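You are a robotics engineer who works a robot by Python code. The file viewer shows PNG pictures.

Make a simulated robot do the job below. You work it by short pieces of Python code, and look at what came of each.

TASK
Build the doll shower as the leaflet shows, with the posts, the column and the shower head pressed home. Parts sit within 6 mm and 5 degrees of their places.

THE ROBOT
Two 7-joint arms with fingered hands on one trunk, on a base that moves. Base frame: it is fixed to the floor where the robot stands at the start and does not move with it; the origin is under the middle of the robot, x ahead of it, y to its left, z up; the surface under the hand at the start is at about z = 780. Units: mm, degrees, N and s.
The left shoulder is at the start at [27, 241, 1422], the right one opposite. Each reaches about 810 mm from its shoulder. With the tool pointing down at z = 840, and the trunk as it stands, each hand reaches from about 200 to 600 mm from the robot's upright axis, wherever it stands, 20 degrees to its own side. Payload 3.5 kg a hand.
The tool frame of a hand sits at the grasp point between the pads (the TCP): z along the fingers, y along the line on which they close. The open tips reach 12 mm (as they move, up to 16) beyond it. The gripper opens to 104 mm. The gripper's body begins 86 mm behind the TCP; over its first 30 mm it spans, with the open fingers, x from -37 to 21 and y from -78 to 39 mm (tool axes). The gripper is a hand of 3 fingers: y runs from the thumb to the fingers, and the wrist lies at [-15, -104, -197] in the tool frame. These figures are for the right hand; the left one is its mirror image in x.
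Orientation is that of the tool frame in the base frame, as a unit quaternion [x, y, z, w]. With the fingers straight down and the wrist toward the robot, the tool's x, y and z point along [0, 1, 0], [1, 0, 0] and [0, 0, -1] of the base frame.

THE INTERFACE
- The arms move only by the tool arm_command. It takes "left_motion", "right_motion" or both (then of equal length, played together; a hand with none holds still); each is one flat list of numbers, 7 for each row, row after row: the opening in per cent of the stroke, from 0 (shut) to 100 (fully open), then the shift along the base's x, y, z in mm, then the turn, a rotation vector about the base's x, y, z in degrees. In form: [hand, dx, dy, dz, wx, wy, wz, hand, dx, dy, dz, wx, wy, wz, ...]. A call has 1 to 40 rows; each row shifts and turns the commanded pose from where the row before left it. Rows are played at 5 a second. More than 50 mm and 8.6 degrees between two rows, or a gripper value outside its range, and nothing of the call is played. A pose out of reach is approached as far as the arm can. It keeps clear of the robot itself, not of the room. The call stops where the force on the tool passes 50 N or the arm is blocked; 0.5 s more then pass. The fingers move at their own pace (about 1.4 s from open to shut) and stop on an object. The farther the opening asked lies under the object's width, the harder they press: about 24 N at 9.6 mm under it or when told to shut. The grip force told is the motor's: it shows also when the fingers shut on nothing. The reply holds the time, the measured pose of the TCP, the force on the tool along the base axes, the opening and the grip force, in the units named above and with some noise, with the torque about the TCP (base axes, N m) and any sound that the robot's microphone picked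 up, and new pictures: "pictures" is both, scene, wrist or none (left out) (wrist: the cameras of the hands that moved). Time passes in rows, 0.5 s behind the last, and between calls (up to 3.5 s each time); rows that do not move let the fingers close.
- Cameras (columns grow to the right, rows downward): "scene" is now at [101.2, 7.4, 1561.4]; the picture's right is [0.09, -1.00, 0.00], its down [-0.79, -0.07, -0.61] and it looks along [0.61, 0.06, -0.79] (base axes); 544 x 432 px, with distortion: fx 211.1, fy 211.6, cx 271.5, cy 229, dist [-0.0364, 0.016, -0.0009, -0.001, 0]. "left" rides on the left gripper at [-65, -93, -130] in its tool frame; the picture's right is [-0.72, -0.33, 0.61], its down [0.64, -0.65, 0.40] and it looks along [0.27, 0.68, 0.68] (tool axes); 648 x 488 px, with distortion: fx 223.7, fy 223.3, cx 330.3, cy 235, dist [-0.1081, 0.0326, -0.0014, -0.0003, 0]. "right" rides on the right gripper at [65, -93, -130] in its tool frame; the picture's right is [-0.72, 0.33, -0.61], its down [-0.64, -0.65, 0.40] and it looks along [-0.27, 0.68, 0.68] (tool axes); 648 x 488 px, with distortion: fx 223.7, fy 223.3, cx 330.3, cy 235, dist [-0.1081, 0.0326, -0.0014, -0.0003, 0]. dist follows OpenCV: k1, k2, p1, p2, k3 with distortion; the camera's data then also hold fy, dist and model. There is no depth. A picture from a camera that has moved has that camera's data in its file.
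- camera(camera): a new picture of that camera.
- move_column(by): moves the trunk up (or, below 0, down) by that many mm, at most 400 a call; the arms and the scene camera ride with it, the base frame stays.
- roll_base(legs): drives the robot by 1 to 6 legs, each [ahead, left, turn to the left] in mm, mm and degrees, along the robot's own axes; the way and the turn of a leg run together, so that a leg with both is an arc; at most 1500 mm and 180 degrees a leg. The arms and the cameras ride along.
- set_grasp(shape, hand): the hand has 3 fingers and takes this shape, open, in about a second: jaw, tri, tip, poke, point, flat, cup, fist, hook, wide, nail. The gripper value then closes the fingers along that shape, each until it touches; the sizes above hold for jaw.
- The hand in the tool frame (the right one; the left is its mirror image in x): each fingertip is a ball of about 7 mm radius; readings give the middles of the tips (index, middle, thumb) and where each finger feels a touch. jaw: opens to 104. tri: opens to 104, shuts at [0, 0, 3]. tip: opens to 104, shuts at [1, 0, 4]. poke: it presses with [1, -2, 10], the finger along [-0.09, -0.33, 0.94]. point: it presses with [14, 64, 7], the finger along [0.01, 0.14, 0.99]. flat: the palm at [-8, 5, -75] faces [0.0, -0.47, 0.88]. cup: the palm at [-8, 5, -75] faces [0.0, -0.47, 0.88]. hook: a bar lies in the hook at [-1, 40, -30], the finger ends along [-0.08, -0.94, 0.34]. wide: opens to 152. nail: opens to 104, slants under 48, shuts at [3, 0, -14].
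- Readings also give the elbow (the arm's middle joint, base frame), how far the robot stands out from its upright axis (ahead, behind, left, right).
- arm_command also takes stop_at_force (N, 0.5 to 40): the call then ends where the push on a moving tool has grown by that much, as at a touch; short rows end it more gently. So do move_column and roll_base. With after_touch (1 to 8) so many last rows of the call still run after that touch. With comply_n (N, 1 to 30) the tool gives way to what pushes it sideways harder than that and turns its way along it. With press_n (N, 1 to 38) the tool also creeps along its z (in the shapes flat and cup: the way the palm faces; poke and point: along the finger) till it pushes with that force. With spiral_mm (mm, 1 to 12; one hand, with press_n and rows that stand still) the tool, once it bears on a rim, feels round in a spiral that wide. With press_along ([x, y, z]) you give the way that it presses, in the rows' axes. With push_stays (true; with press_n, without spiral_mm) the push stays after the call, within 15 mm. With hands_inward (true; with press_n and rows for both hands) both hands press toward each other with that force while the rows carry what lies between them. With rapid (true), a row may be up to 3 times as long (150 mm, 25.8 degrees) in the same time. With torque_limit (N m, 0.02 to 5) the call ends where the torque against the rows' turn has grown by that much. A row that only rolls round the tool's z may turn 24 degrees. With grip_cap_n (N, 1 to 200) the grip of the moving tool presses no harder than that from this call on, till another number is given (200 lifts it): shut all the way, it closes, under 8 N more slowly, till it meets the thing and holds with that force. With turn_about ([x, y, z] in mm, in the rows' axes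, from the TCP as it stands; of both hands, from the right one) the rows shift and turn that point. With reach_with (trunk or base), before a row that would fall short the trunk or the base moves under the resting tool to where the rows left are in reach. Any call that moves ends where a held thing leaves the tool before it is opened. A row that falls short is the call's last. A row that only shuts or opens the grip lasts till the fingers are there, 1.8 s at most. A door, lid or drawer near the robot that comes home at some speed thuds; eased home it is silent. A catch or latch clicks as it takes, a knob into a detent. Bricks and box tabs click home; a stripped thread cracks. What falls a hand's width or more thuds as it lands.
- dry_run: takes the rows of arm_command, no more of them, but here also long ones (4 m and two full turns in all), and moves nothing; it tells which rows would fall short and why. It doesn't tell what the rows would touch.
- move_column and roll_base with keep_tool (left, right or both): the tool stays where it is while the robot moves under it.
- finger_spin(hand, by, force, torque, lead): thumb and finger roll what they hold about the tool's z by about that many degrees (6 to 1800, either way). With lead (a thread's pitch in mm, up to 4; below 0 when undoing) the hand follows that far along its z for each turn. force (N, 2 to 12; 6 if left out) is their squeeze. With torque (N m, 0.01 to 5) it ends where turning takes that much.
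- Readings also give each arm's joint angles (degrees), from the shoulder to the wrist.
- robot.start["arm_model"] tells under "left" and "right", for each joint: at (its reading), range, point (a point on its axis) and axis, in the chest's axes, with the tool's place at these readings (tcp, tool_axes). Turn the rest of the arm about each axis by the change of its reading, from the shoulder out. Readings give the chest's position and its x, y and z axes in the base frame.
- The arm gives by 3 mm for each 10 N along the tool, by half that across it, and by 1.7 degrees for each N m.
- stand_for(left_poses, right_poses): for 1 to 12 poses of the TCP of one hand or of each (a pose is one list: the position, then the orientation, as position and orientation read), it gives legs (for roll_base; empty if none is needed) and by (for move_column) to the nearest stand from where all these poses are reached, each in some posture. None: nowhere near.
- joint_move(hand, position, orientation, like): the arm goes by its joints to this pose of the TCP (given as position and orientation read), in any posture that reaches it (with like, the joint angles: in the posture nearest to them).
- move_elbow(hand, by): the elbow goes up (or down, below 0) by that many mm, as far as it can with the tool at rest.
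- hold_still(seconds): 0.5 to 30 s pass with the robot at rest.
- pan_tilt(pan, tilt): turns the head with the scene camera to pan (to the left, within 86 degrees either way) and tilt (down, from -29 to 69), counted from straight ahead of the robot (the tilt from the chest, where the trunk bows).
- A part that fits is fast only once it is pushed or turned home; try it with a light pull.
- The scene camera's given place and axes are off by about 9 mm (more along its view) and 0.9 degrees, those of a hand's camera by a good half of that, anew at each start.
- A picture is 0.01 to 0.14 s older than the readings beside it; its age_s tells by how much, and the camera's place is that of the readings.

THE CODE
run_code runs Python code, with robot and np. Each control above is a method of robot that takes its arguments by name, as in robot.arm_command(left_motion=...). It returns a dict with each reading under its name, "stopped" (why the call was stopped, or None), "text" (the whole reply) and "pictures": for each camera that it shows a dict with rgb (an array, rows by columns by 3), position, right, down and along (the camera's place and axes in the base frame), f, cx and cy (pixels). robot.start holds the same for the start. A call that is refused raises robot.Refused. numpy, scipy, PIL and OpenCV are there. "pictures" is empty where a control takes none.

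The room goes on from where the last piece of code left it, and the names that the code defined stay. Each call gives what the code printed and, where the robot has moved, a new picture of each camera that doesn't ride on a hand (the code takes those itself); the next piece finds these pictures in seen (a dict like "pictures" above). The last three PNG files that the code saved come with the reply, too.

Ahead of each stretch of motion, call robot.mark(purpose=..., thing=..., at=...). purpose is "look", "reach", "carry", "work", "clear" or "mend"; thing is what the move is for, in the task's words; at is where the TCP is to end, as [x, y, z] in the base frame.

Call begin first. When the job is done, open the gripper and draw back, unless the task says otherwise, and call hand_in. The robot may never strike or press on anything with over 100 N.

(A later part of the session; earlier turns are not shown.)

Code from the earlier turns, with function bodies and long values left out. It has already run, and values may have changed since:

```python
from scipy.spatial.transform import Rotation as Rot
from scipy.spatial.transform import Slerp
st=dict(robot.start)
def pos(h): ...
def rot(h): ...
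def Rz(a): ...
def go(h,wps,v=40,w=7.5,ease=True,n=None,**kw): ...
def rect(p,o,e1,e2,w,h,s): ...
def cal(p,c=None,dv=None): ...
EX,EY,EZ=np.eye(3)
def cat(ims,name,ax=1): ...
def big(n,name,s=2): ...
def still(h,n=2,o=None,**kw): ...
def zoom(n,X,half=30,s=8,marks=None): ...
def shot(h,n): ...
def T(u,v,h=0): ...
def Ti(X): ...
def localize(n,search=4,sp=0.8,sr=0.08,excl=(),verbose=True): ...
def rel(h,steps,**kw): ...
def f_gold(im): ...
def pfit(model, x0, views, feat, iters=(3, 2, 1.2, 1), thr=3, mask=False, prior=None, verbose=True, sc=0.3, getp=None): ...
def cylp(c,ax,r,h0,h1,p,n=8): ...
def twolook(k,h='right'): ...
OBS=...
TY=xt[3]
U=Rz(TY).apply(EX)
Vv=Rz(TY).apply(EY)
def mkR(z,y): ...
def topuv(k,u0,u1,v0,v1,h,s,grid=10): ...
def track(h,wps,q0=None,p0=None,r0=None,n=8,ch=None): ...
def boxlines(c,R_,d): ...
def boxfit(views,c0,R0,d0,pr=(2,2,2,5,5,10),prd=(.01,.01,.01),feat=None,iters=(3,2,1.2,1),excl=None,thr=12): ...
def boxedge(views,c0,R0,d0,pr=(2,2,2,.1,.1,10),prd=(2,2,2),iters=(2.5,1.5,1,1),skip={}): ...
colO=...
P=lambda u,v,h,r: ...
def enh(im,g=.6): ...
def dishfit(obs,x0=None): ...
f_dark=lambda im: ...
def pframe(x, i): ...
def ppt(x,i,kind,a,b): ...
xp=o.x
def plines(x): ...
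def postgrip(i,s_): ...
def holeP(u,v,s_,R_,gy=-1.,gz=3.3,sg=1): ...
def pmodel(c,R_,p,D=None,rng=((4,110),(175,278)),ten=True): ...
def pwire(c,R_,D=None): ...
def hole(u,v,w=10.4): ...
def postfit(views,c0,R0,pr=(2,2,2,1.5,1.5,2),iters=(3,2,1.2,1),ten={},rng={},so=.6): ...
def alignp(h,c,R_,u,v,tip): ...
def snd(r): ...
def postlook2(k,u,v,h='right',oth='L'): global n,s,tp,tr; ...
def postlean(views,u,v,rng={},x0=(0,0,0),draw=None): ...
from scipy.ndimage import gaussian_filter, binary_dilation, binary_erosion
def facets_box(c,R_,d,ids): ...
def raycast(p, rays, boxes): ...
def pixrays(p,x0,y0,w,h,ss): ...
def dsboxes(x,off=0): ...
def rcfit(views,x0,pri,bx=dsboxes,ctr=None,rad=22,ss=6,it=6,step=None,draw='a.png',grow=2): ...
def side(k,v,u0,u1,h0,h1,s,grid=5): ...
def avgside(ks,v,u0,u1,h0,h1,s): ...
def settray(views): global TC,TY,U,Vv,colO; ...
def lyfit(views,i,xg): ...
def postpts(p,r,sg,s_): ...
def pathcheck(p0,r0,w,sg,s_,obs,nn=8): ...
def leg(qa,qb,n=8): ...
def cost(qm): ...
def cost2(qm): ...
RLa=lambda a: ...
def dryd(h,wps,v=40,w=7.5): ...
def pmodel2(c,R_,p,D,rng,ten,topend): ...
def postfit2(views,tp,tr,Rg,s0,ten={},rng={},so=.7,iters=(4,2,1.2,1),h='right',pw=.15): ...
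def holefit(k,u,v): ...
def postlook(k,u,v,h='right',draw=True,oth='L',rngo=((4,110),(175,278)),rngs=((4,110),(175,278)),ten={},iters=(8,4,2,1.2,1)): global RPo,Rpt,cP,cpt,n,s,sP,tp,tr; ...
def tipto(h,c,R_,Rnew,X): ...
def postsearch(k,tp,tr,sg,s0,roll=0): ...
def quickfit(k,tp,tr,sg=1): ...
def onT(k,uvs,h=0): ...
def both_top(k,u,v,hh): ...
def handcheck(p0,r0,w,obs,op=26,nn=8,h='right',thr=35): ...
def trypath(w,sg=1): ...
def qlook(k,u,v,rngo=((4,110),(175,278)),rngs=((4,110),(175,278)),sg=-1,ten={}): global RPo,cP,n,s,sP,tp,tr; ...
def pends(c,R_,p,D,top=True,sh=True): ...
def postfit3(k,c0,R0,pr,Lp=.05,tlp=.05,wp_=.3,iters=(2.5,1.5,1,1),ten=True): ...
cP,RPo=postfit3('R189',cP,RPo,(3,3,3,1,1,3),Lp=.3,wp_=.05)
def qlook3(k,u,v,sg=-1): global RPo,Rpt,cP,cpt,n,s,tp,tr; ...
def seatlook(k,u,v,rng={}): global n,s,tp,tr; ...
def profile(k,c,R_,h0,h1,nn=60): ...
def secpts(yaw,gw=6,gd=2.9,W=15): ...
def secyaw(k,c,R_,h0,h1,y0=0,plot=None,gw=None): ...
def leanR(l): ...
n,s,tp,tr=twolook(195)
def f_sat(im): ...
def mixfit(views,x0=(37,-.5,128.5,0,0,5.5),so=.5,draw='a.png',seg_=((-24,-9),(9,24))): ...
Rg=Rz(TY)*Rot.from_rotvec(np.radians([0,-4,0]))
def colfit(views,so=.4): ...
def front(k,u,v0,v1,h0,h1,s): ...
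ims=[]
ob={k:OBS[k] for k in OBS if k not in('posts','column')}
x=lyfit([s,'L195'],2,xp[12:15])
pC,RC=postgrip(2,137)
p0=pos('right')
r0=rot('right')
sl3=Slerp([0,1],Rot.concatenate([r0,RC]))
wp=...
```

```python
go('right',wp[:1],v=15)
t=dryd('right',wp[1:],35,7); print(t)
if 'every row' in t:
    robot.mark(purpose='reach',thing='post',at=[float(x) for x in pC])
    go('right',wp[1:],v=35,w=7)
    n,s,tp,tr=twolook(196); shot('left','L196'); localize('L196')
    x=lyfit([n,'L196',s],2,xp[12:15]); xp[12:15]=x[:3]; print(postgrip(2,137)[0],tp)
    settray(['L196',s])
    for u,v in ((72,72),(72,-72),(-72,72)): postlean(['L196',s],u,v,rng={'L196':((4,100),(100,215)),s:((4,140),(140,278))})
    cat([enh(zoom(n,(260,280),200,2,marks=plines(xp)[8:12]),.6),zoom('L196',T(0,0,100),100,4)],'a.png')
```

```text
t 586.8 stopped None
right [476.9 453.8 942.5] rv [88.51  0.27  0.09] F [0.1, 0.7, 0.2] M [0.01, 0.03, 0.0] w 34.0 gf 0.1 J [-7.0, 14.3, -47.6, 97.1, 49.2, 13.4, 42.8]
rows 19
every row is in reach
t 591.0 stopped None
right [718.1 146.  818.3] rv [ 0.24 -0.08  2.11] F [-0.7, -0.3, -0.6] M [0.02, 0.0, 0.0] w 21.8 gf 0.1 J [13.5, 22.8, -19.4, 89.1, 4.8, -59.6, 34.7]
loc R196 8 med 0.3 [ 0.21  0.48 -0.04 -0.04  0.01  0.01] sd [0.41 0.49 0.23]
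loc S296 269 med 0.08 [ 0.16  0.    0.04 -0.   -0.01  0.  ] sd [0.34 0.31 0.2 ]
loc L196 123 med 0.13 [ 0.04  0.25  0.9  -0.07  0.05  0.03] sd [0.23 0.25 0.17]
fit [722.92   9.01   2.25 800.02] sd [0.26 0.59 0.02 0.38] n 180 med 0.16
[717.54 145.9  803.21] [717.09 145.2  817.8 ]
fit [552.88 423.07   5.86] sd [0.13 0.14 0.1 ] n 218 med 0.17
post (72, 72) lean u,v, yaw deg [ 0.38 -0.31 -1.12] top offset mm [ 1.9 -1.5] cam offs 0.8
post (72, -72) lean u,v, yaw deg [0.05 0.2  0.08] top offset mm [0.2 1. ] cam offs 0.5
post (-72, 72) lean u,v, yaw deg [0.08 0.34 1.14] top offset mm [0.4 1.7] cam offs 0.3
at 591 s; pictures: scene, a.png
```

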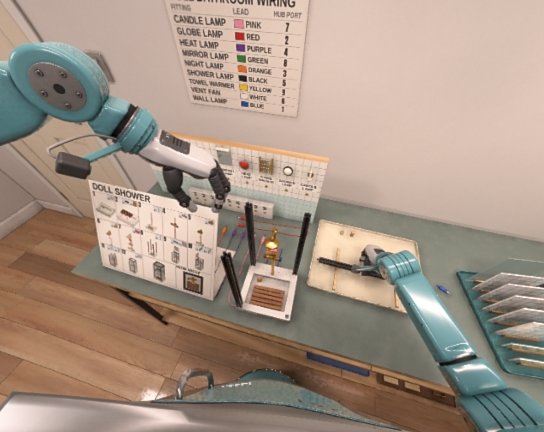

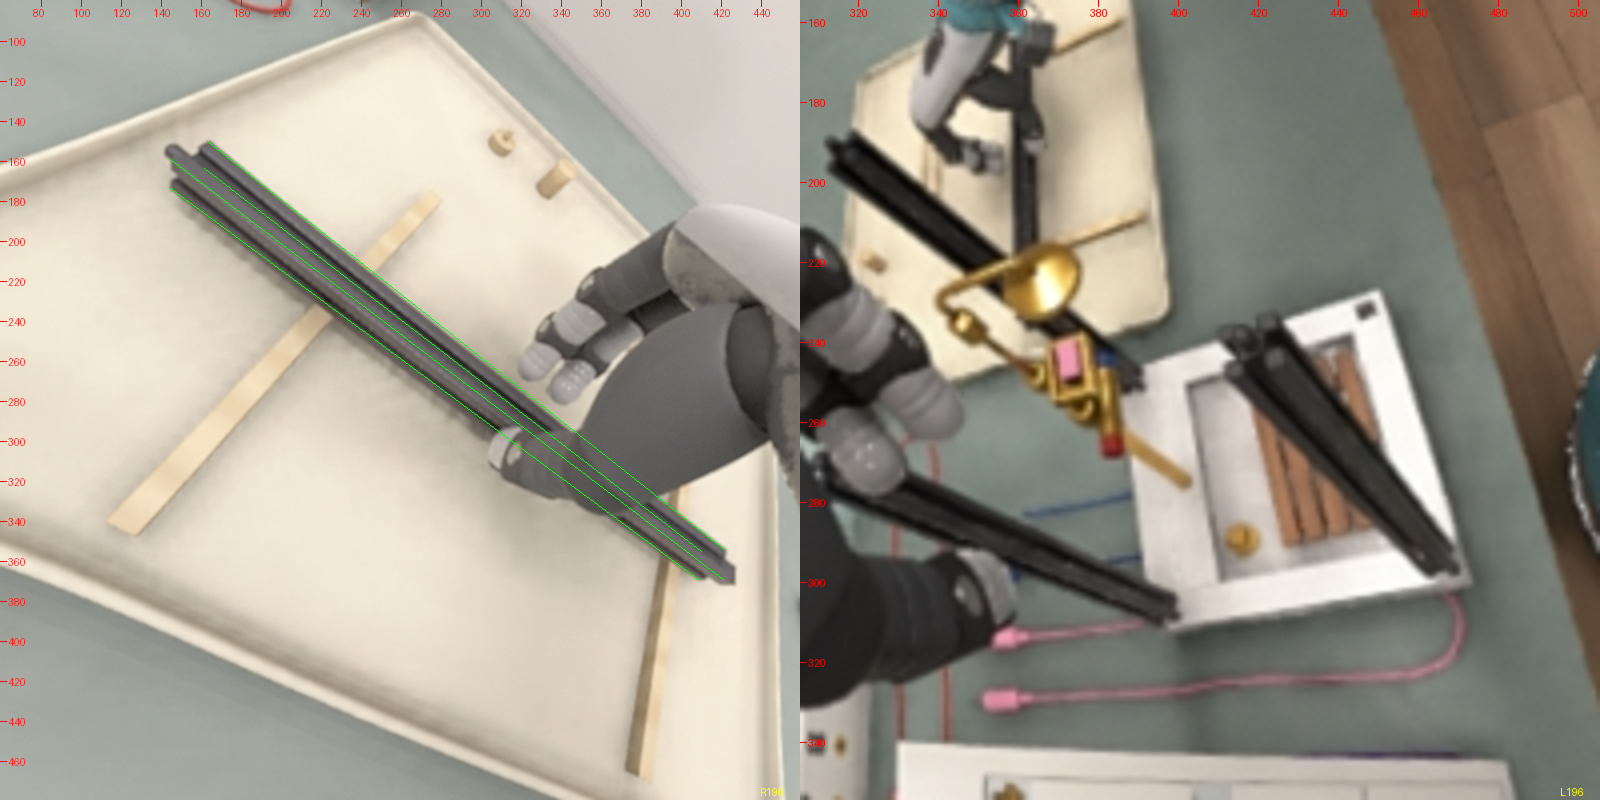

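```python
pC=np.array([717.9,145.5,803.7])
r=go('right',[(pC,RC,20)],v=6,stop_at_force=3.5)
r=still('right',3,o=0,grip_cap_n=12)
n,s,tp,tr=twolook(197); print(st['right_fingertips'])
sP=(np.array(tp)-pframe(xp,2)[0])@pframe(xp,2)[1]+2; print(sP)
RP=mkR(Vv,U); pFR=holeP(-72,-72,sP,RP)
r0=rot('right'); sl2=Slerp([0,1],Rot.concatenate([r0,RP]))
w2=[(pos('right')+[0,0,30],r0,0,12),(np.array([660,140,910.]),sl2(.3),0),(np.array([545,205,968.]),sl2(.75),0),(pFR+[0,-35,28],RP,0),(pFR+[0,0,21],RP,0,15)]
pathcheck(pos('right'),r0,w2,1,sP,ob); q=track('right',w2); t=dryd('right',w2,35,7); print(t)
```

```text
t 592.3 stopped None
right [719.6 145.9 804. ] rv [ 0.24 -0.08  2.11] F [0.0, -0.2, 0.7] M [-0.01, -0.02, 0.04] w 22.7 gf 0.0 J [13.7, 22.0, -19.7, 85.9, 3.9, -56.7, 34.8]
t 593.8 stopped None
right [719.4 145.8 803.7] rv [ 0.08 -0.08  2.11] F [0.6, -0.6, -0.3] M [-0.05, 0.01, 0.01] w 11.6 gf 11.7 J [13.7, 22.0, -19.8, 85.9, 3.9, -56.7, 34.8]
  touch right [[5.8, 8.0, 2.8], [-9.6, 8.1, 4.5], [-0.6, -8.1, 1.7]] tips [[5.7, 12.9, 3.5], [-11.3, 12.7, 4.2], [-0.1, -12.1, 2.6]]
loc R197 7 med 0.56 [-0.19  0.63  0.28 -0.03 -0.01  0.02] sd [0.41 0.48 0.22]
loc S297 269 med 0.08 [ 0.12 -0.   -0.09 -0.01 -0.   -0.  ] sd [0.34 0.31 0.19]
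[[5.7, 12.9, 3.5], [-11.3, 12.7, 4.2], [-0.1, -12.1, 2.6]]
138.86091259558978
   [719. 146. 833.] post low 804 []
   [660. 140. 910.] post low 831 []
   [545. 205. 968.] post low 823 []
   [490. 306. 969.] post low 816 []
   [490. 341. 962.] post low 810 []
    [719. 146. 833.] [ 15.  27. -23.  92.   7. -62.  38.] e 0 elb [ 379.  -24. 1043.]
    [660. 140. 910.] [ -2.  43. -10. 112.  40. -50.  43.] e 0 elb [ 326. -118. 1083.]
    [545. 205. 968.] [-27.  47.  -8. 120. 102. -15.   5.] e 0 elb [ 246. -154. 1114.]
    [490. 306. 969.] [-28.   8.  -4. 110. 108. -40. -18.] e 0 elb [ 154.    9. 1036.]
    [490. 341. 962.] [-25.   6.  -9. 108. 107. -36. -19.] e 0 elb [ 162.   24. 1030.]
rows 19
every row is in reach
at 594 s; pictures: scene
```

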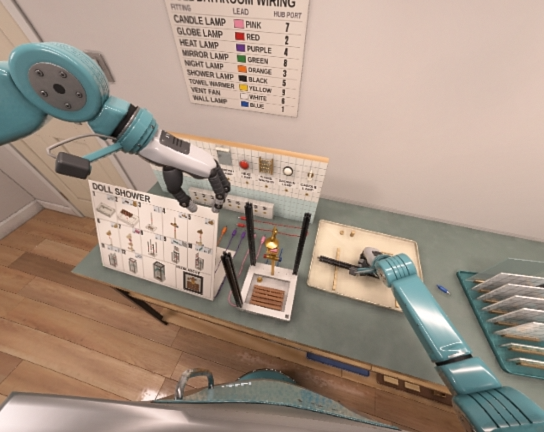

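```python
robot.mark(purpose='carry',thing='post',at=[float(x) for x in pFR])
r=go('right',w2,v=35,w=7); still('right',1)
Rnom=RP.inv()*Rz(TY)
hx=qlook(198,-72,-72,ten={'L198':True})
cP,RPo=postfit3(n,cP,RPo,(3,3,3,1,1,3),Lp=.3,wp_=.05)
x=secyaw(n,cP,RPo,170,270,gw=5.3); RPo=RPo*Rz(x[0])
Rpt=tr.inv()*RPo; cpt=tr.inv().apply(cP-tp); print(cpt)
```

```text
t 598.1 stopped None
right [490.4 340.6 963.1] rv [89.63  4.5   4.41] F [-0.9, 0.4, -1.2] M [0.01, 0.04, 0.01] w 10.8 gf 11.9 J [-23.8, 12.1, -14.1, 108.5, 113.4, -29.1, -22.1]
  touch right [[5.3, 7.3, 3.6], [-10.0, 8.5, 2.6], [-0.1, -7.7, 3.2]] tips [[6.1, 12.0, 4.0], [-9.8, 12.2, 4.3], [-0.1, -12.1, 2.6]]
t 598.4 stopped None
right [490.3 341.  962.9] rv [89.63  4.5   4.41] F [-0.3, -0.1, -0.3] M [0.02, 0.02, 0.01] w 10.8 gf 11.9 J [-23.8, 12.1, -14.2, 108.5, 113.3, -29.1, -22.1]
  touch right [[6.2, 8.7, 3.6], [-10.2, 7.8, 3.0], [-0.1, -7.8, 2.4]] tips [[6.1, 12.0, 4.0], [-9.8, 12.2, 4.3], [-0.1, -12.1, 2.6]]
loc R198 157 med 0.08 [ 0.23 -0.91 -0.56 -0.12  0.17  0.09] sd [0.24 0.22 0.16]
loc S298 258 med 0.07 [ 0.03  0.05 -0.03 -0.    0.    0.  ] sd [0.34 0.32 0.2 ]
loc L198 116 med 0.13 [-0.07  0.33  0.67 -0.04  0.06  0.02] sd [0.24 0.25 0.2 ]
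angle 1.5
fit [-0.09  0.4  -0.31  0.9  -0.21  0.9   0.01  0.01  0.26  0.92 -0.45  0.09 -0.28 -0.  ] sd [0.16 0.23 0.47 0.05 0.03 0.57 0.04 0.05 0.2  0.5  0.65 0.69 0.26 0.7 ] n 187 med 0.13
shoulder [-74.89 -69.83  21.32] tenon tip [-75.23 -69.7    7.27] lean u,v deg [ 1.41 -0.53] yaw 0.8 s 138.5
fit [552.75 423.06   5.73] sd [0.14 0.24 0.14] n 38 med 0.13
hole in this view [-72.29 -71.83   0.  ]
fit [ 0.01  0.04 -0.07 -0.05  0.05  1.44 -0.02  0.01 -0.  ] sd [0.18 0.36 0.56 0.23 0.13 0.95 0.29 0.04 0.05] n 80 med 0.11
R198 shoulder [-74.88 -69.79  21.25] tenon tip [-75.24 -69.68   7.21] lean [ 1.48 -0.45] yaw 2.23 L,W,TL [283.48  15.01  14.05]
R198 yaw 4.21 off 0.10 blur 0.52 groove 5.37 deep 3.12 W 14.75 cost 232.3
[-138.57   -3.38    5.86]
at 598 s; pictures: scene, a.png
```

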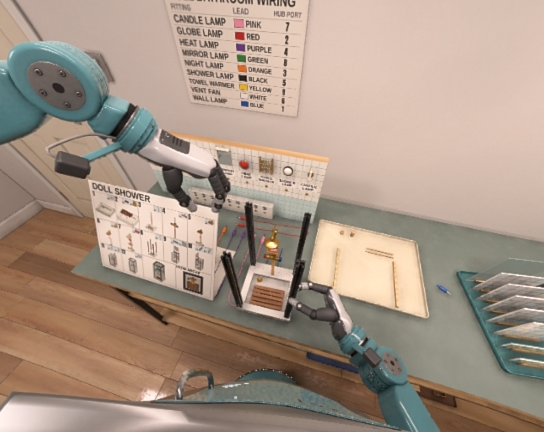

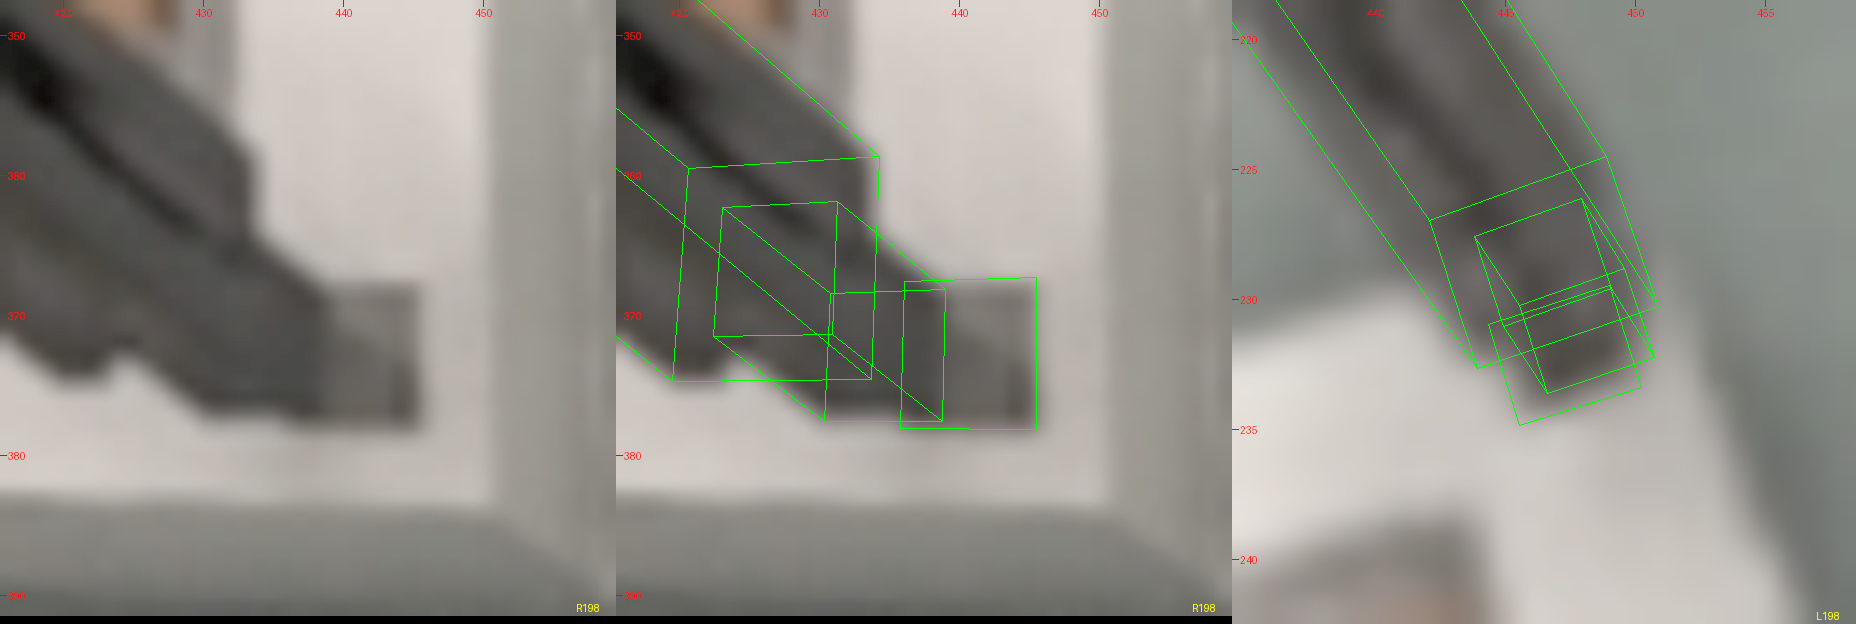

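```python
RPo=RPo*Rz(-x[0])
xs_=[secyaw(n,cP,RPo,a,b,gw=5.3) for a,b in((5,60),(235,278),(160,200))]
big(n,'b.png',1.5)
```

```text
R198 yaw 2.98 off -0.11 blur 0.75 groove 5.29 deep 2.82 W 15.00 cost 10.7
R198 yaw -1.29 off -0.11 blur 0.51 groove 5.28 deep 3.21 W 15.21 cost 161.1
R198 yaw 4.68 off 0.21 blur 0.53 groove 5.38 deep 3.16 W 14.81 cost 287.7
at 598 s; pictures: b.png
```

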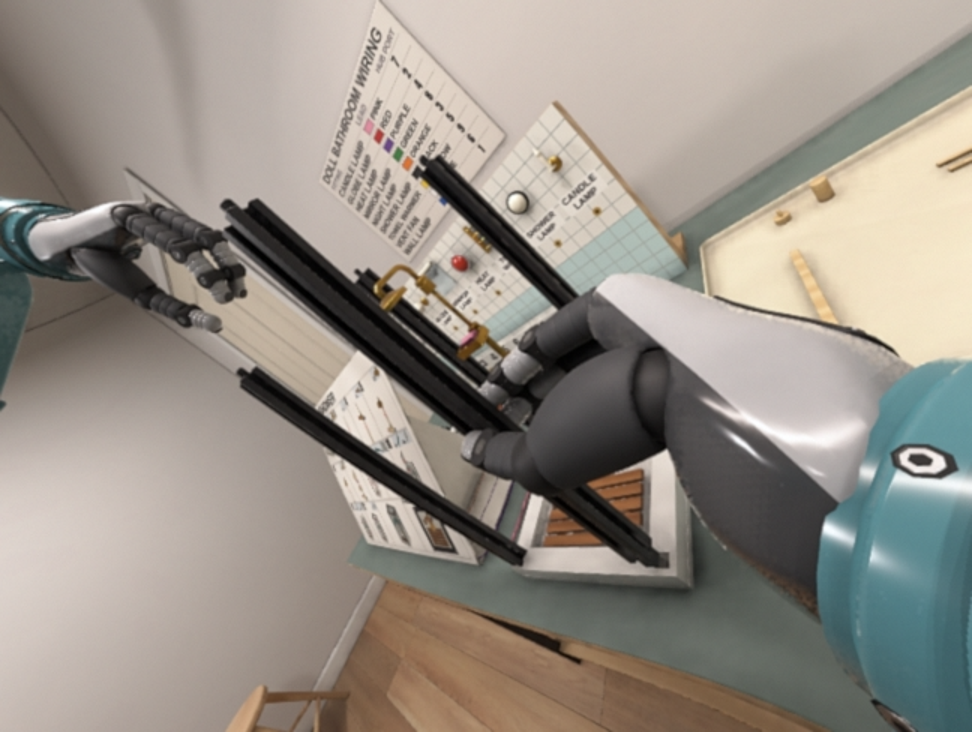

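```python
RPo=RPo*Rz(2.2); Rpt=tr.inv()*RPo
p1,r1=alignp('right',cP,RPo,hx[0],hx[1],1.8); print(p1-pos('right'),np.degrees((r1*rot('right').inv()).as_rotvec()))
go('right',[(p1,r1,0)],v=3,w=1.6); still('right',1)
hx=qlook3(199,-72,-72); x=secyaw(n,cP,RPo,5,60,gw=5.3)
```

```text
[-1.2  -1.09 -5.31] [-0.35 -1.51 -4.43]
t 599.5 stopped None
right [489.4 339.1 958.4] rv [89.36  0.18  1.89] F [0.2, -0.7, -0.5] M [-0.01, 0.03, 0.02] w 10.3 gf 11.2 J [-26.2, 9.4, -13.9, 108.0, 118.3, -27.0, -31.1]
  touch right [[5.6, 6.9, 3.6], [-9.8, 6.0, 2.8], [1.5, -9.0, 2.7]] tips [[5.3, 10.7, 3.6], [-10.4, 10.5, 4.2], [0.5, -13.7, 3.1]]
t 599.9 stopped None
right [489.6 339.1 958.5] rv [89.36  0.18  1.89] F [0.8, -0.9, -0.3] M [-0.01, 0.03, 0.01] w 10.3 gf 12.2 J [-26.2, 9.5, -13.9, 108.0, 118.3, -27.0, -31.1]
  touch right [[6.5, 7.2, 2.9], [-9.9, 6.0, 2.9], [0.7, -8.7, 2.9]] tips [[5.3, 10.7, 3.6], [-10.4, 10.5, 4.2], [0.5, -13.7, 3.1]]
loc R199 158 med 0.06 [ 0.67 -0.05  0.19 -0.16  0.12  0.02] sd [0.27 0.24 0.17]
loc S299 263 med 0.07 [ 0.02  0.08 -0.07 -0.01  0.    0.01] sd [0.34 0.32 0.2 ]
loc L199 115 med 0.14 [-0.02  0.28  0.8  -0.05  0.06  0.02] sd [0.24 0.25 0.2 ]
fit [-1.18  0.11 -0.06  0.22  0.63  0.43 -0.03  0.01  0.  ] sd [0.7  1.09 0.37 0.27 0.18 1.81 0.29 0.05 0.05] n 27 med 0.29
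R199 shoulder [-74.47 -71.56  15.92] tenon tip [-74.68 -71.47   1.87] lean [ 0.85 -0.37] yaw 0.48 L,W,TL [283.47  15.01  14.05]
in tool [-138.61   -4.55    5.99]
fit [552.59 422.97   5.81] sd [0.14 0.26 0.15] n 35 med 0.12
hole in this view [-72.36 -72.01   0.  ]
R199 yaw 15.54 off 1.16 blur 2.21 groove 5.32 deep 2.47 W 15.19 cost 86.8
at 600 s; pictures: scene, a.png
```

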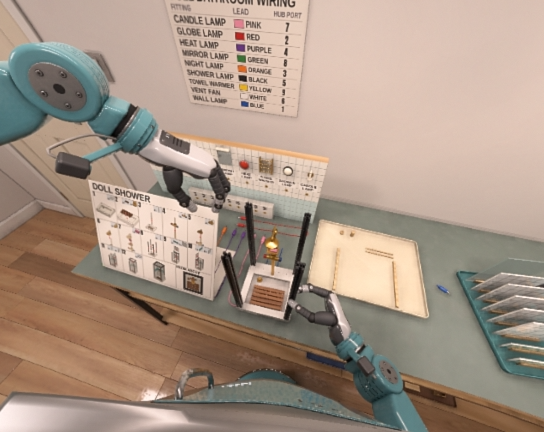

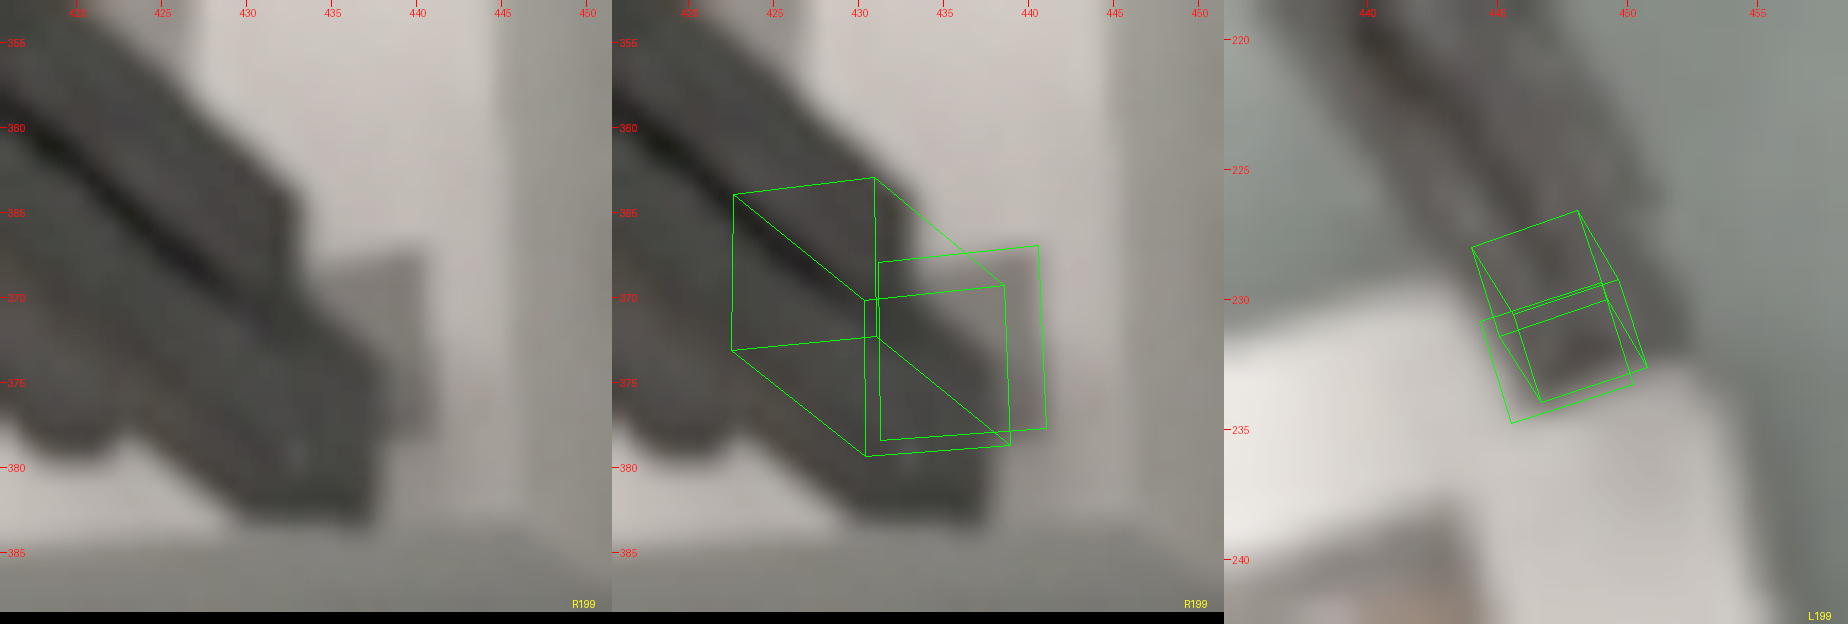

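```python
def refit(k,u,v,sg=-1):
    global cP,RPo,sP,cpt,Rpt
    a=postsearch(k,tp,tr,sg,sP); o_='L'+k[1:4]; print('angle',a)
    cP,RPo,sP=postfit2([k,o_,s],tp,tr,tr*Rz(a)*Rnom,sP,iters=(4,2.5,1.5,1),pw=.05,ten={k:False},so=.6)
    cP,RPo=postfit3(k,cP,RPo,(1.5,1.5,1.5,.5,.5,3),Lp=.3,wp_=.05,ten=False)
    x=secyaw(k,cP,RPo,5,60,gw=5.3); RPo=RPo*Rz(np.clip(x[0],-4,4)*.7); Rpt=tr.inv()*RPo; cpt=tr.inv().apply(cP-tp)
    mk=pwire(cP,RPo)+hole(hx[0],hx[1],10.4)
    cat([enh(zoom(k,T(u,v,4),18,17),.6),enh(zoom(k,T(u,v,4),18,17,marks=mk),.6),enh(zoom(o_,T(u,v,4),12,26,marks=mk),.6)],'a.png')
refit(n,-72,-72)
```

```text
angle 4.0
fit [ 0.49  0.12  0.02  1.1  -1.03  0.5  -0.01  0.    0.83  0.24 -0.03 -0.05  0.07  0.  ] sd [0.18 0.26 3.   0.06 0.03 0.75 0.04 0.05 0.32 0.57 0.6  0.59 0.26 0.6 ] n 153 med 0.1
shoulder [-78.47 -71.07  16.06] tenon tip [-78.94 -70.95   2.02] lean u,v deg [ 1.89 -0.51] yaw -4.0 s 138.6
fit [ 0.35  0.52 -0.3   0.08 -0.07 -0.54 -0.05  0.01  0.  ] sd [0.21 0.35 0.52 0.21 0.14 0.84 0.29 0.04 0.05] n 61 med 0.12
R199 shoulder [-78.07 -70.59  15.76] tenon tip [-78.51 -70.44   1.72] lean [ 1.81 -0.6 ] yaw -4.54 L,W,TL [283.45  15.01  14.05]
R199 yaw 4.24 off 0.15 blur 0.89 groove 5.29 deep 2.98 W 15.24 cost 47.6
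at 600 s; pictures: a.png
```

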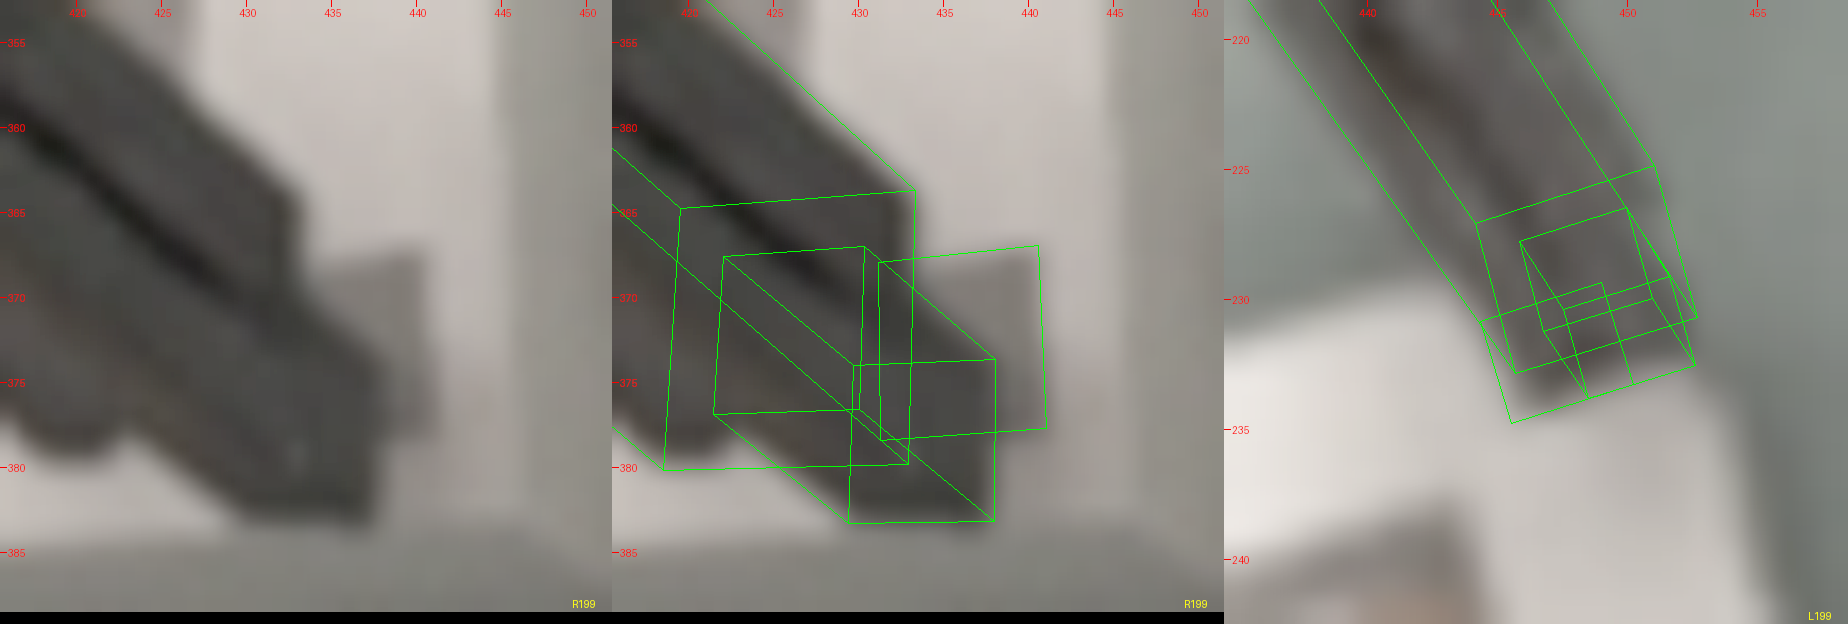

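```python
RPo=RPo*Rz(1.5); Rpt=tr.inv()*RPo
p1,r1=alignp('right',cP,RPo,hx[0],hx[1],1.5); print(p1-pos('right'),np.degrees((r1*rot('right').inv()).as_rotvec()))
go('right',[(p1,r1,0)],v=2,w=.8); still('right',1)
hx=qlook3(200,-72,-72)
```

```text
[ 1.32  0.19 -0.06] [-0.41 -1.86  0.25]
t 600.9 stopped None
right [490.7 340.3 958.3] rv [89.11 -1.26  3.32] F [-0.5, 0.2, -0.6] M [-0.03, 0.0, -0.02] w 10.3 gf 12.1 J [-25.9, 8.3, -12.9, 107.2, 118.6, -28.8, -33.5]
  touch right [[6.1, 7.3, 3.4], [-10.4, 7.3, 2.7], [0.9, -9.4, 2.4]] tips [[6.0, 12.3, 2.9], [-10.4, 10.5, 4.2], [0.5, -13.7, 3.1]]
t 601.2 stopped None
right [490.8 340.3 958.2] rv [89.11 -1.26  3.32] F [0.1, 0.0, -0.2] M [-0.03, -0.03, -0.01] w 10.3 gf 12.2 J [-25.9, 8.3, -12.9, 107.1, 118.6, -28.8, -33.6]
  touch right [[5.4, 7.8, 3.3], [-9.8, 6.9, 3.4], [0.8, -8.4, 3.6]] tips [[6.0, 12.3, 2.9], [-10.4, 10.5, 4.2], [0.5, -13.7, 3.1]]
loc R200 156 med 0.07 [ 1.3   0.84  0.42  0.    0.05 -0.02] sd [0.26 0.23 0.17]
loc S300 261 med 0.08 [ 0.08  0.08 -0.07 -0.01  0.    0.01] sd [0.34 0.32 0.2 ]
loc L200 115 med 0.13 [-0.02  0.25  0.77 -0.05  0.06  0.02] sd [0.24 0.25 0.2 ]
fit [ 0.56 -0.03  0.06  0.   -0.16 -3.46  0.01  0.    0.  ] sd [0.16 0.25 0.33 0.16 0.1  0.8  0.28 0.04 0.05] n 61 med 0.08
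R200 shoulder [-71.33 -71.45  15.4 ] tenon tip [-71.28 -71.4    1.35] lean [-0.2  -0.17] yaw -3.72 L,W,TL [283.51  15.    14.05]
in tool [-138.66   -7.65    6.63]
fit [552.59 423.19   5.66] sd [0.11 0.24 0.13] n 38 med 0.15
hole in this view [-72.53 -71.6    0.  ]
at 601 s; pictures: scene, a.png
```

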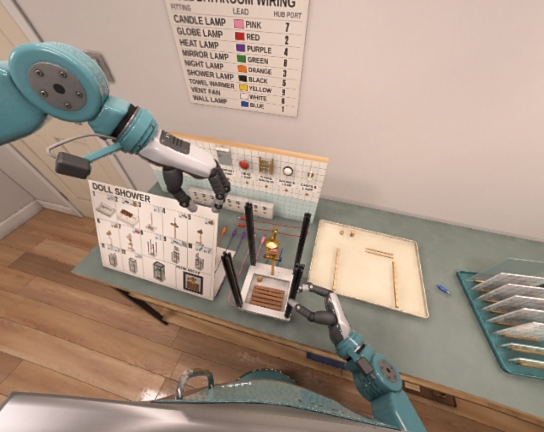

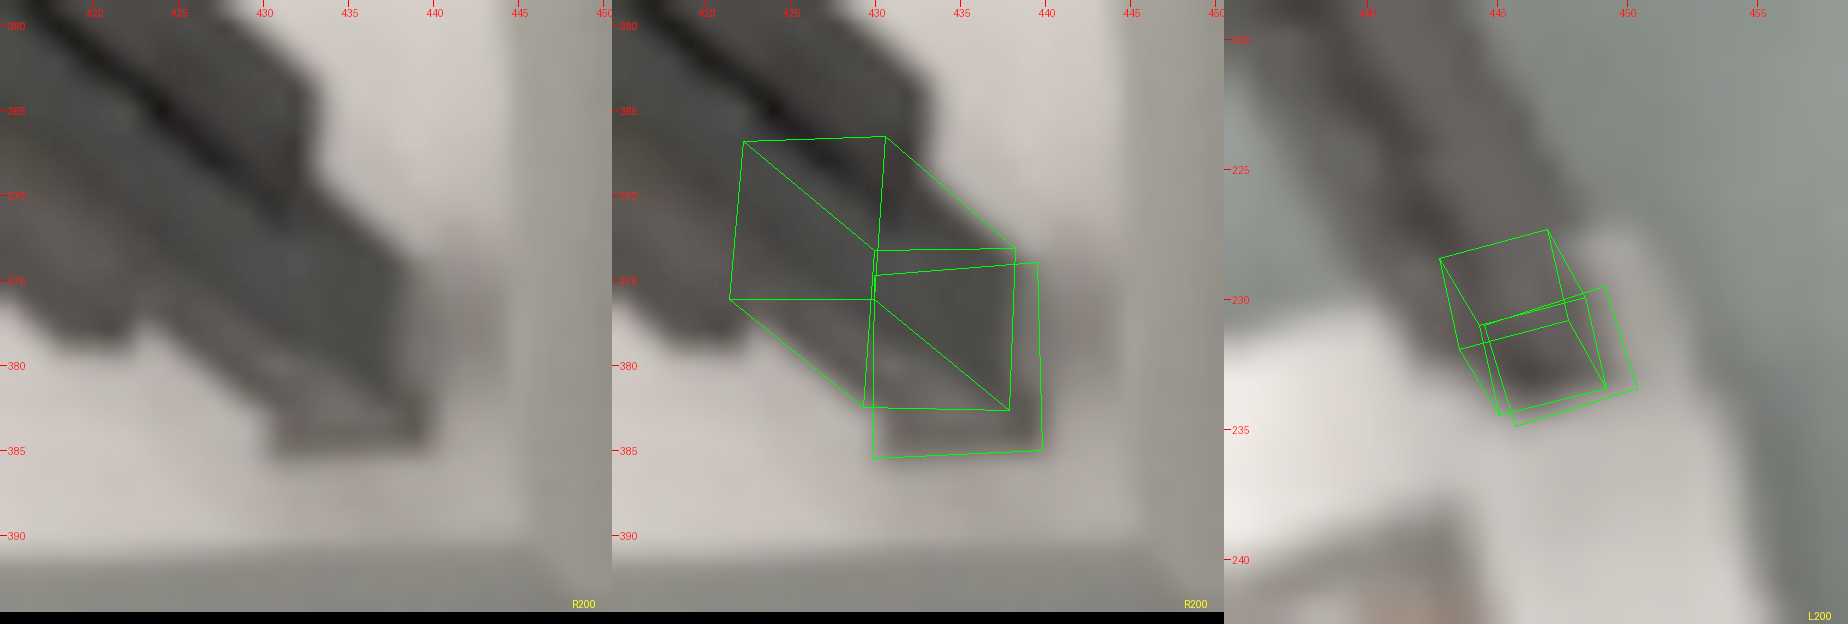

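```python
robot.mark(purpose='work',thing='post',at=[float(x) for x in pos('right')-[0,0,15]])
d=-1.15*U-.25*Vv
r=rel('right',[(d[0],d[1],0,0,0,1.5),(0,0,-1),(0,0,-1.5),(0,0,-1.5),(0,0,-1.5),(0,0,-1.5)],stop_at_force=5)
h0=Ti(tp)[2]
n,s,tp,tr=twolook(201); print(Ti(tp),Ti(tp)[2]-h0)
cat([enh(zoom(n,T(-72,-72,4),18,17),.6),enh(topuv(n,-84,-59,-84,-59,0,24,grid=5),.6)],'a.png')
```

```text
t 602.8 stopped None
right [489.2 338.9 953.2] rv [89.15 -0.18  4.85] F [0.2, 0.4, 1.8] M [0.01, -0.02, 0.02] w 10.3 gf 12.0 J [-24.4, 10.9, -14.6, 105.3, 123.1, -28.8, -36.4]
  touch right [[7.0, 7.1, 3.1], [-9.5, 7.2, 3.4], [0.5, -8.7, 3.0]] tips [[6.0, 12.3, 2.9], [-10.4, 10.5, 4.2], [0.5, -13.7, 3.1]]
loc R201 159 med 0.07 [ 0.39  0.46  0.57 -0.06  0.04 -0.  ] sd [0.26 0.23 0.17]
loc S301 259 med 0.07 [-0.02  0.07 -0.08 -0.01  0.01  0.  ] sd [0.34 0.32 0.2 ]
[-71.9  -76.5  148.43] -5.933729879650855
at 603 s; pictures: scene, a.png
```

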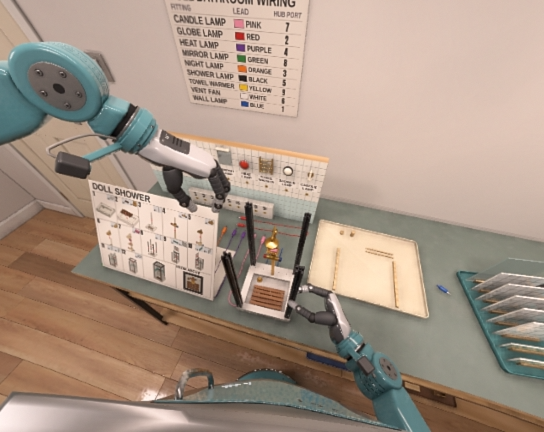

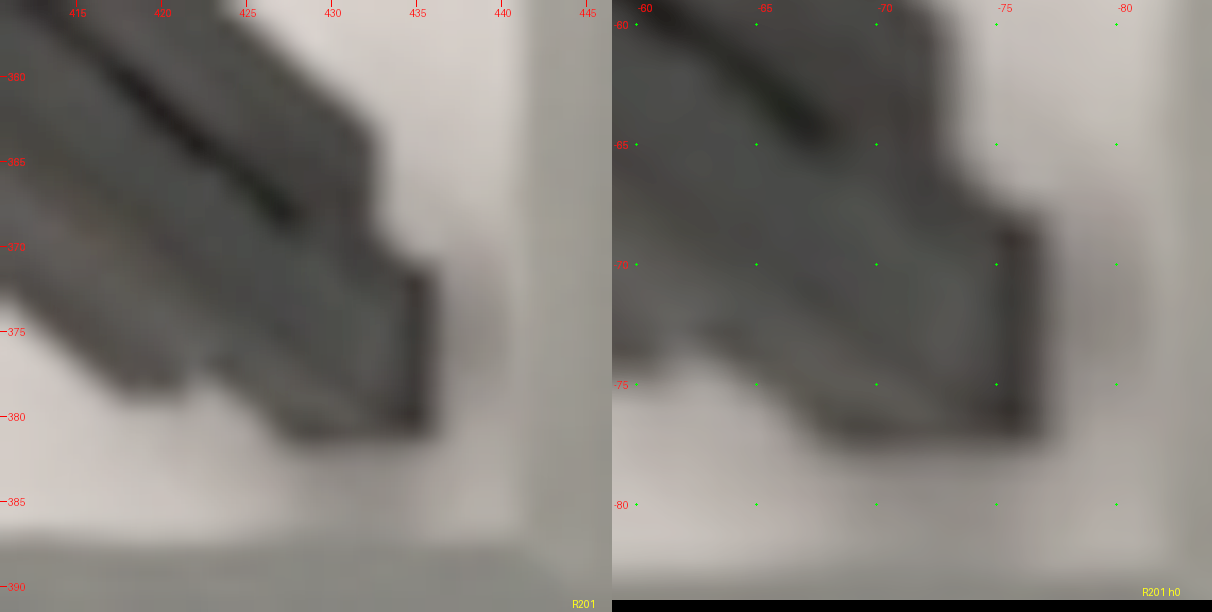

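```python
r=rel('right',[(0,0,0)]+[(0,0,-2.2)]*11,stop_at_force=23,grip_cap_n=200); print(snd(r))
F=st['right_wrist_force'][2]
ln=seatlook(202,-72,-72)
for a,b in((5,60),(235,278)): secyaw(n,T(-72.3,-71.8,0),leanR(ln),a,b,gw=5.3)
```

```text
t 605.5 stopped None
right [489.7 340.3 938.1] rv [89.94 -0.81  5.31] F [0.4, -0.9, 23.7] M [0.09, -0.15, -0.02] w 9.4 gf 24.1 J [-23.4, 7.9, -12.6, 100.2, 124.7, -33.6, -40.4]
  !! heard: snap
  touch right [[8.9, 8.6, 2.9], [-11.2, 7.3, 3.7], [5.2, -7.9, 2.4]] tips [[9.3, 11.6, 3.6], [-10.4, 10.5, 4.2], [4.7, -11.8, 3.2]]
['heard: snap']
loc R202 150 med 0.07 [-0.19  0.81 -0.44 -0.09  0.08  0.09] sd [0.27 0.24 0.18]
loc S302 260 med 0.07 [-0.11 -0.04 -0.11 -0.01  0.01  0.  ] sd [0.35 0.32 0.2 ]
loc L202 115 med 0.13 [ 0.88  0.45  0.3  -0.05  0.01  0.05] sd [0.24 0.25 0.2 ]
[-71.89 -75.26 133.68]
fit [552.95 423.09   5.61] sd [0.13 0.27 0.15] n 32 med 0.13
post (-72, -72) lean u,v, yaw deg [ 0.15 -0.01 -1.46] top offset mm [ 0.7 -0. ] cam offs 0.5
R202 yaw 0.96 off 0.09 blur 0.63 groove 5.30 deep 3.39 W 14.99 cost 14.3
R202 yaw -3.67 off 0.08 blur 0.52 groove 5.25 deep 3.09 W 15.28 cost 121.9
at 606 s; pictures: scene, a.png
```

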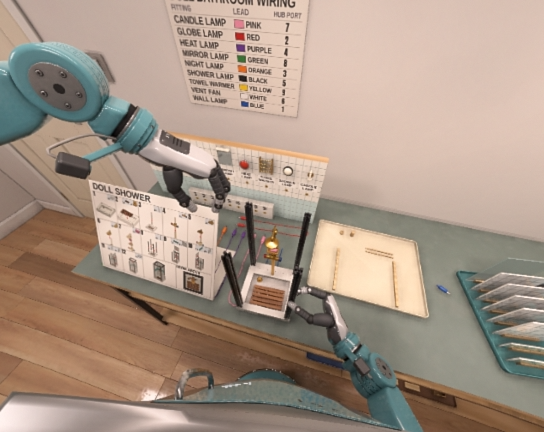

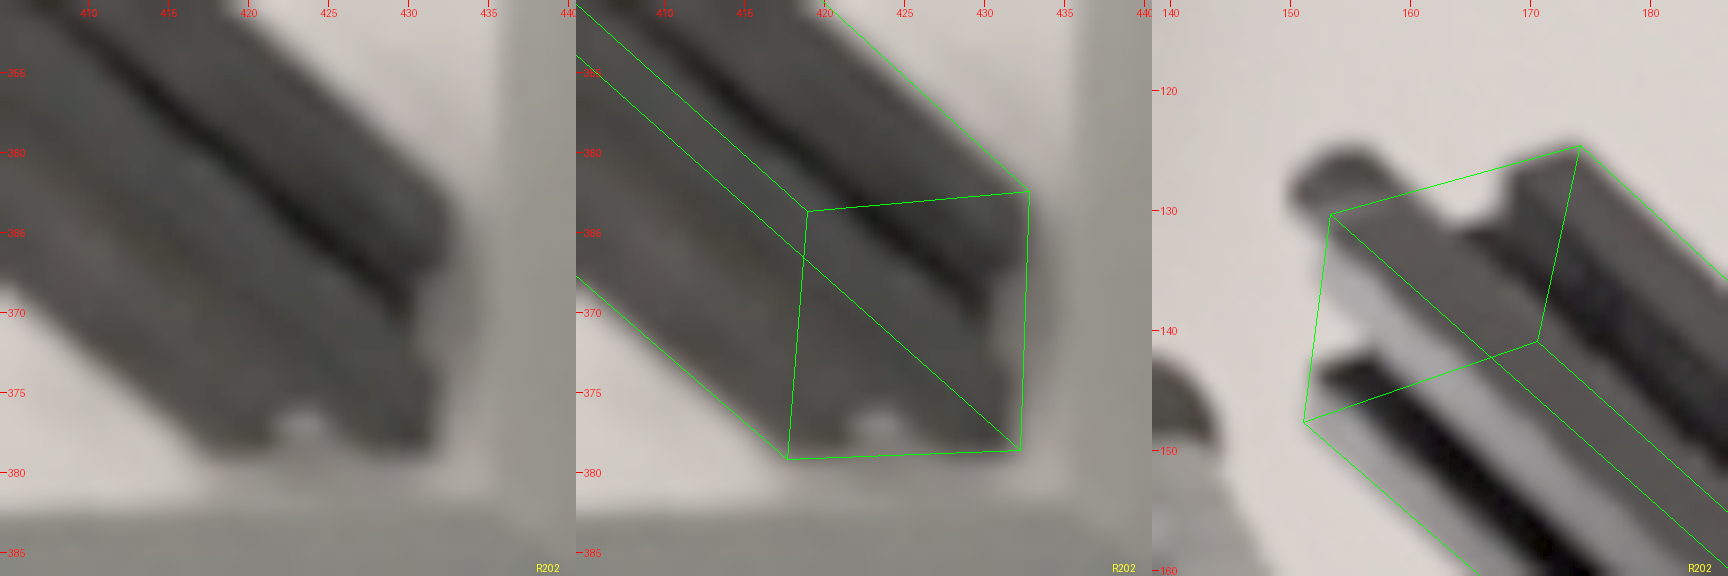

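```python
up=(F+1.8)*.6; d=.6*U+.6*Vv
r=rel('right',[(d[0]/4,d[1]/4,up/4)]*4+[(0,0,0)]*3); print(snd(r),[l for l in r['text'].split('\n') if 'mean' in l])
ln=seatlook(203,-72,-72)
secyaw(n,T(-72.3,-71.8,0),leanR(ln),5,60,gw=5.3)
cat([enh(topuv('L203',-90,-54,-90,-54,283.5,16,grid=6),.5),enh(topuv(s,-90,-54,-90,-54,283.5,16,grid=6),.5)],'b.png')
```

```text
t 607.0 stopped None
right [489.7 340.  942.1] rv [88.81 -0.27  4.76] F [0.1, 1.0, -3.8] M [0.0, -0.01, -0.04] w 9.0 gf 23.5 J [-24.1, 9.3, -13.7, 102.8, 123.0, -30.7, -37.9]
  touch right [[8.4, 7.9, 3.2], [-10.7, 7.1, 4.0], [1.9, -8.0, 1.7]] tips [[7.5, 12.3, 3.3], [-10.4, 10.5, 4.2], [2.7, -11.9, 3.0]]
[] ['left_mean force: [-0.04, -0.28, -0.16]', 'right_mean force: [-0.3, 0.01, -2.73]']
loc R203 159 med 0.07 [-0.15 -1.08  0.46 -0.01  0.03  0.06] sd [0.26 0.22 0.17]
loc S303 258 med 0.07 [-0.07 -0.01 -0.12 -0.01  0.01  0.  ] sd [0.34 0.32 0.2 ]
loc L203 115 med 0.13 [ 0.39  0.01  0.22 -0.07  0.02  0.05] sd [0.24 0.25 0.2 ]
[-72.27 -75.65 136.88]
fit [552.68 423.18   5.65] sd [0.12 0.3  0.15] n 32 med 0.11
post (-72, -72) lean u,v, yaw deg [ 0.11 -0.13 -1.77] top offset mm [ 0.6 -0.6] cam offs 0.6
R203 yaw 0.28 off 0.21 blur 0.69 groove 5.30 deep 3.30 W 15.00 cost 18.8
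at 607 s; pictures: scene, a.png, b.png
```

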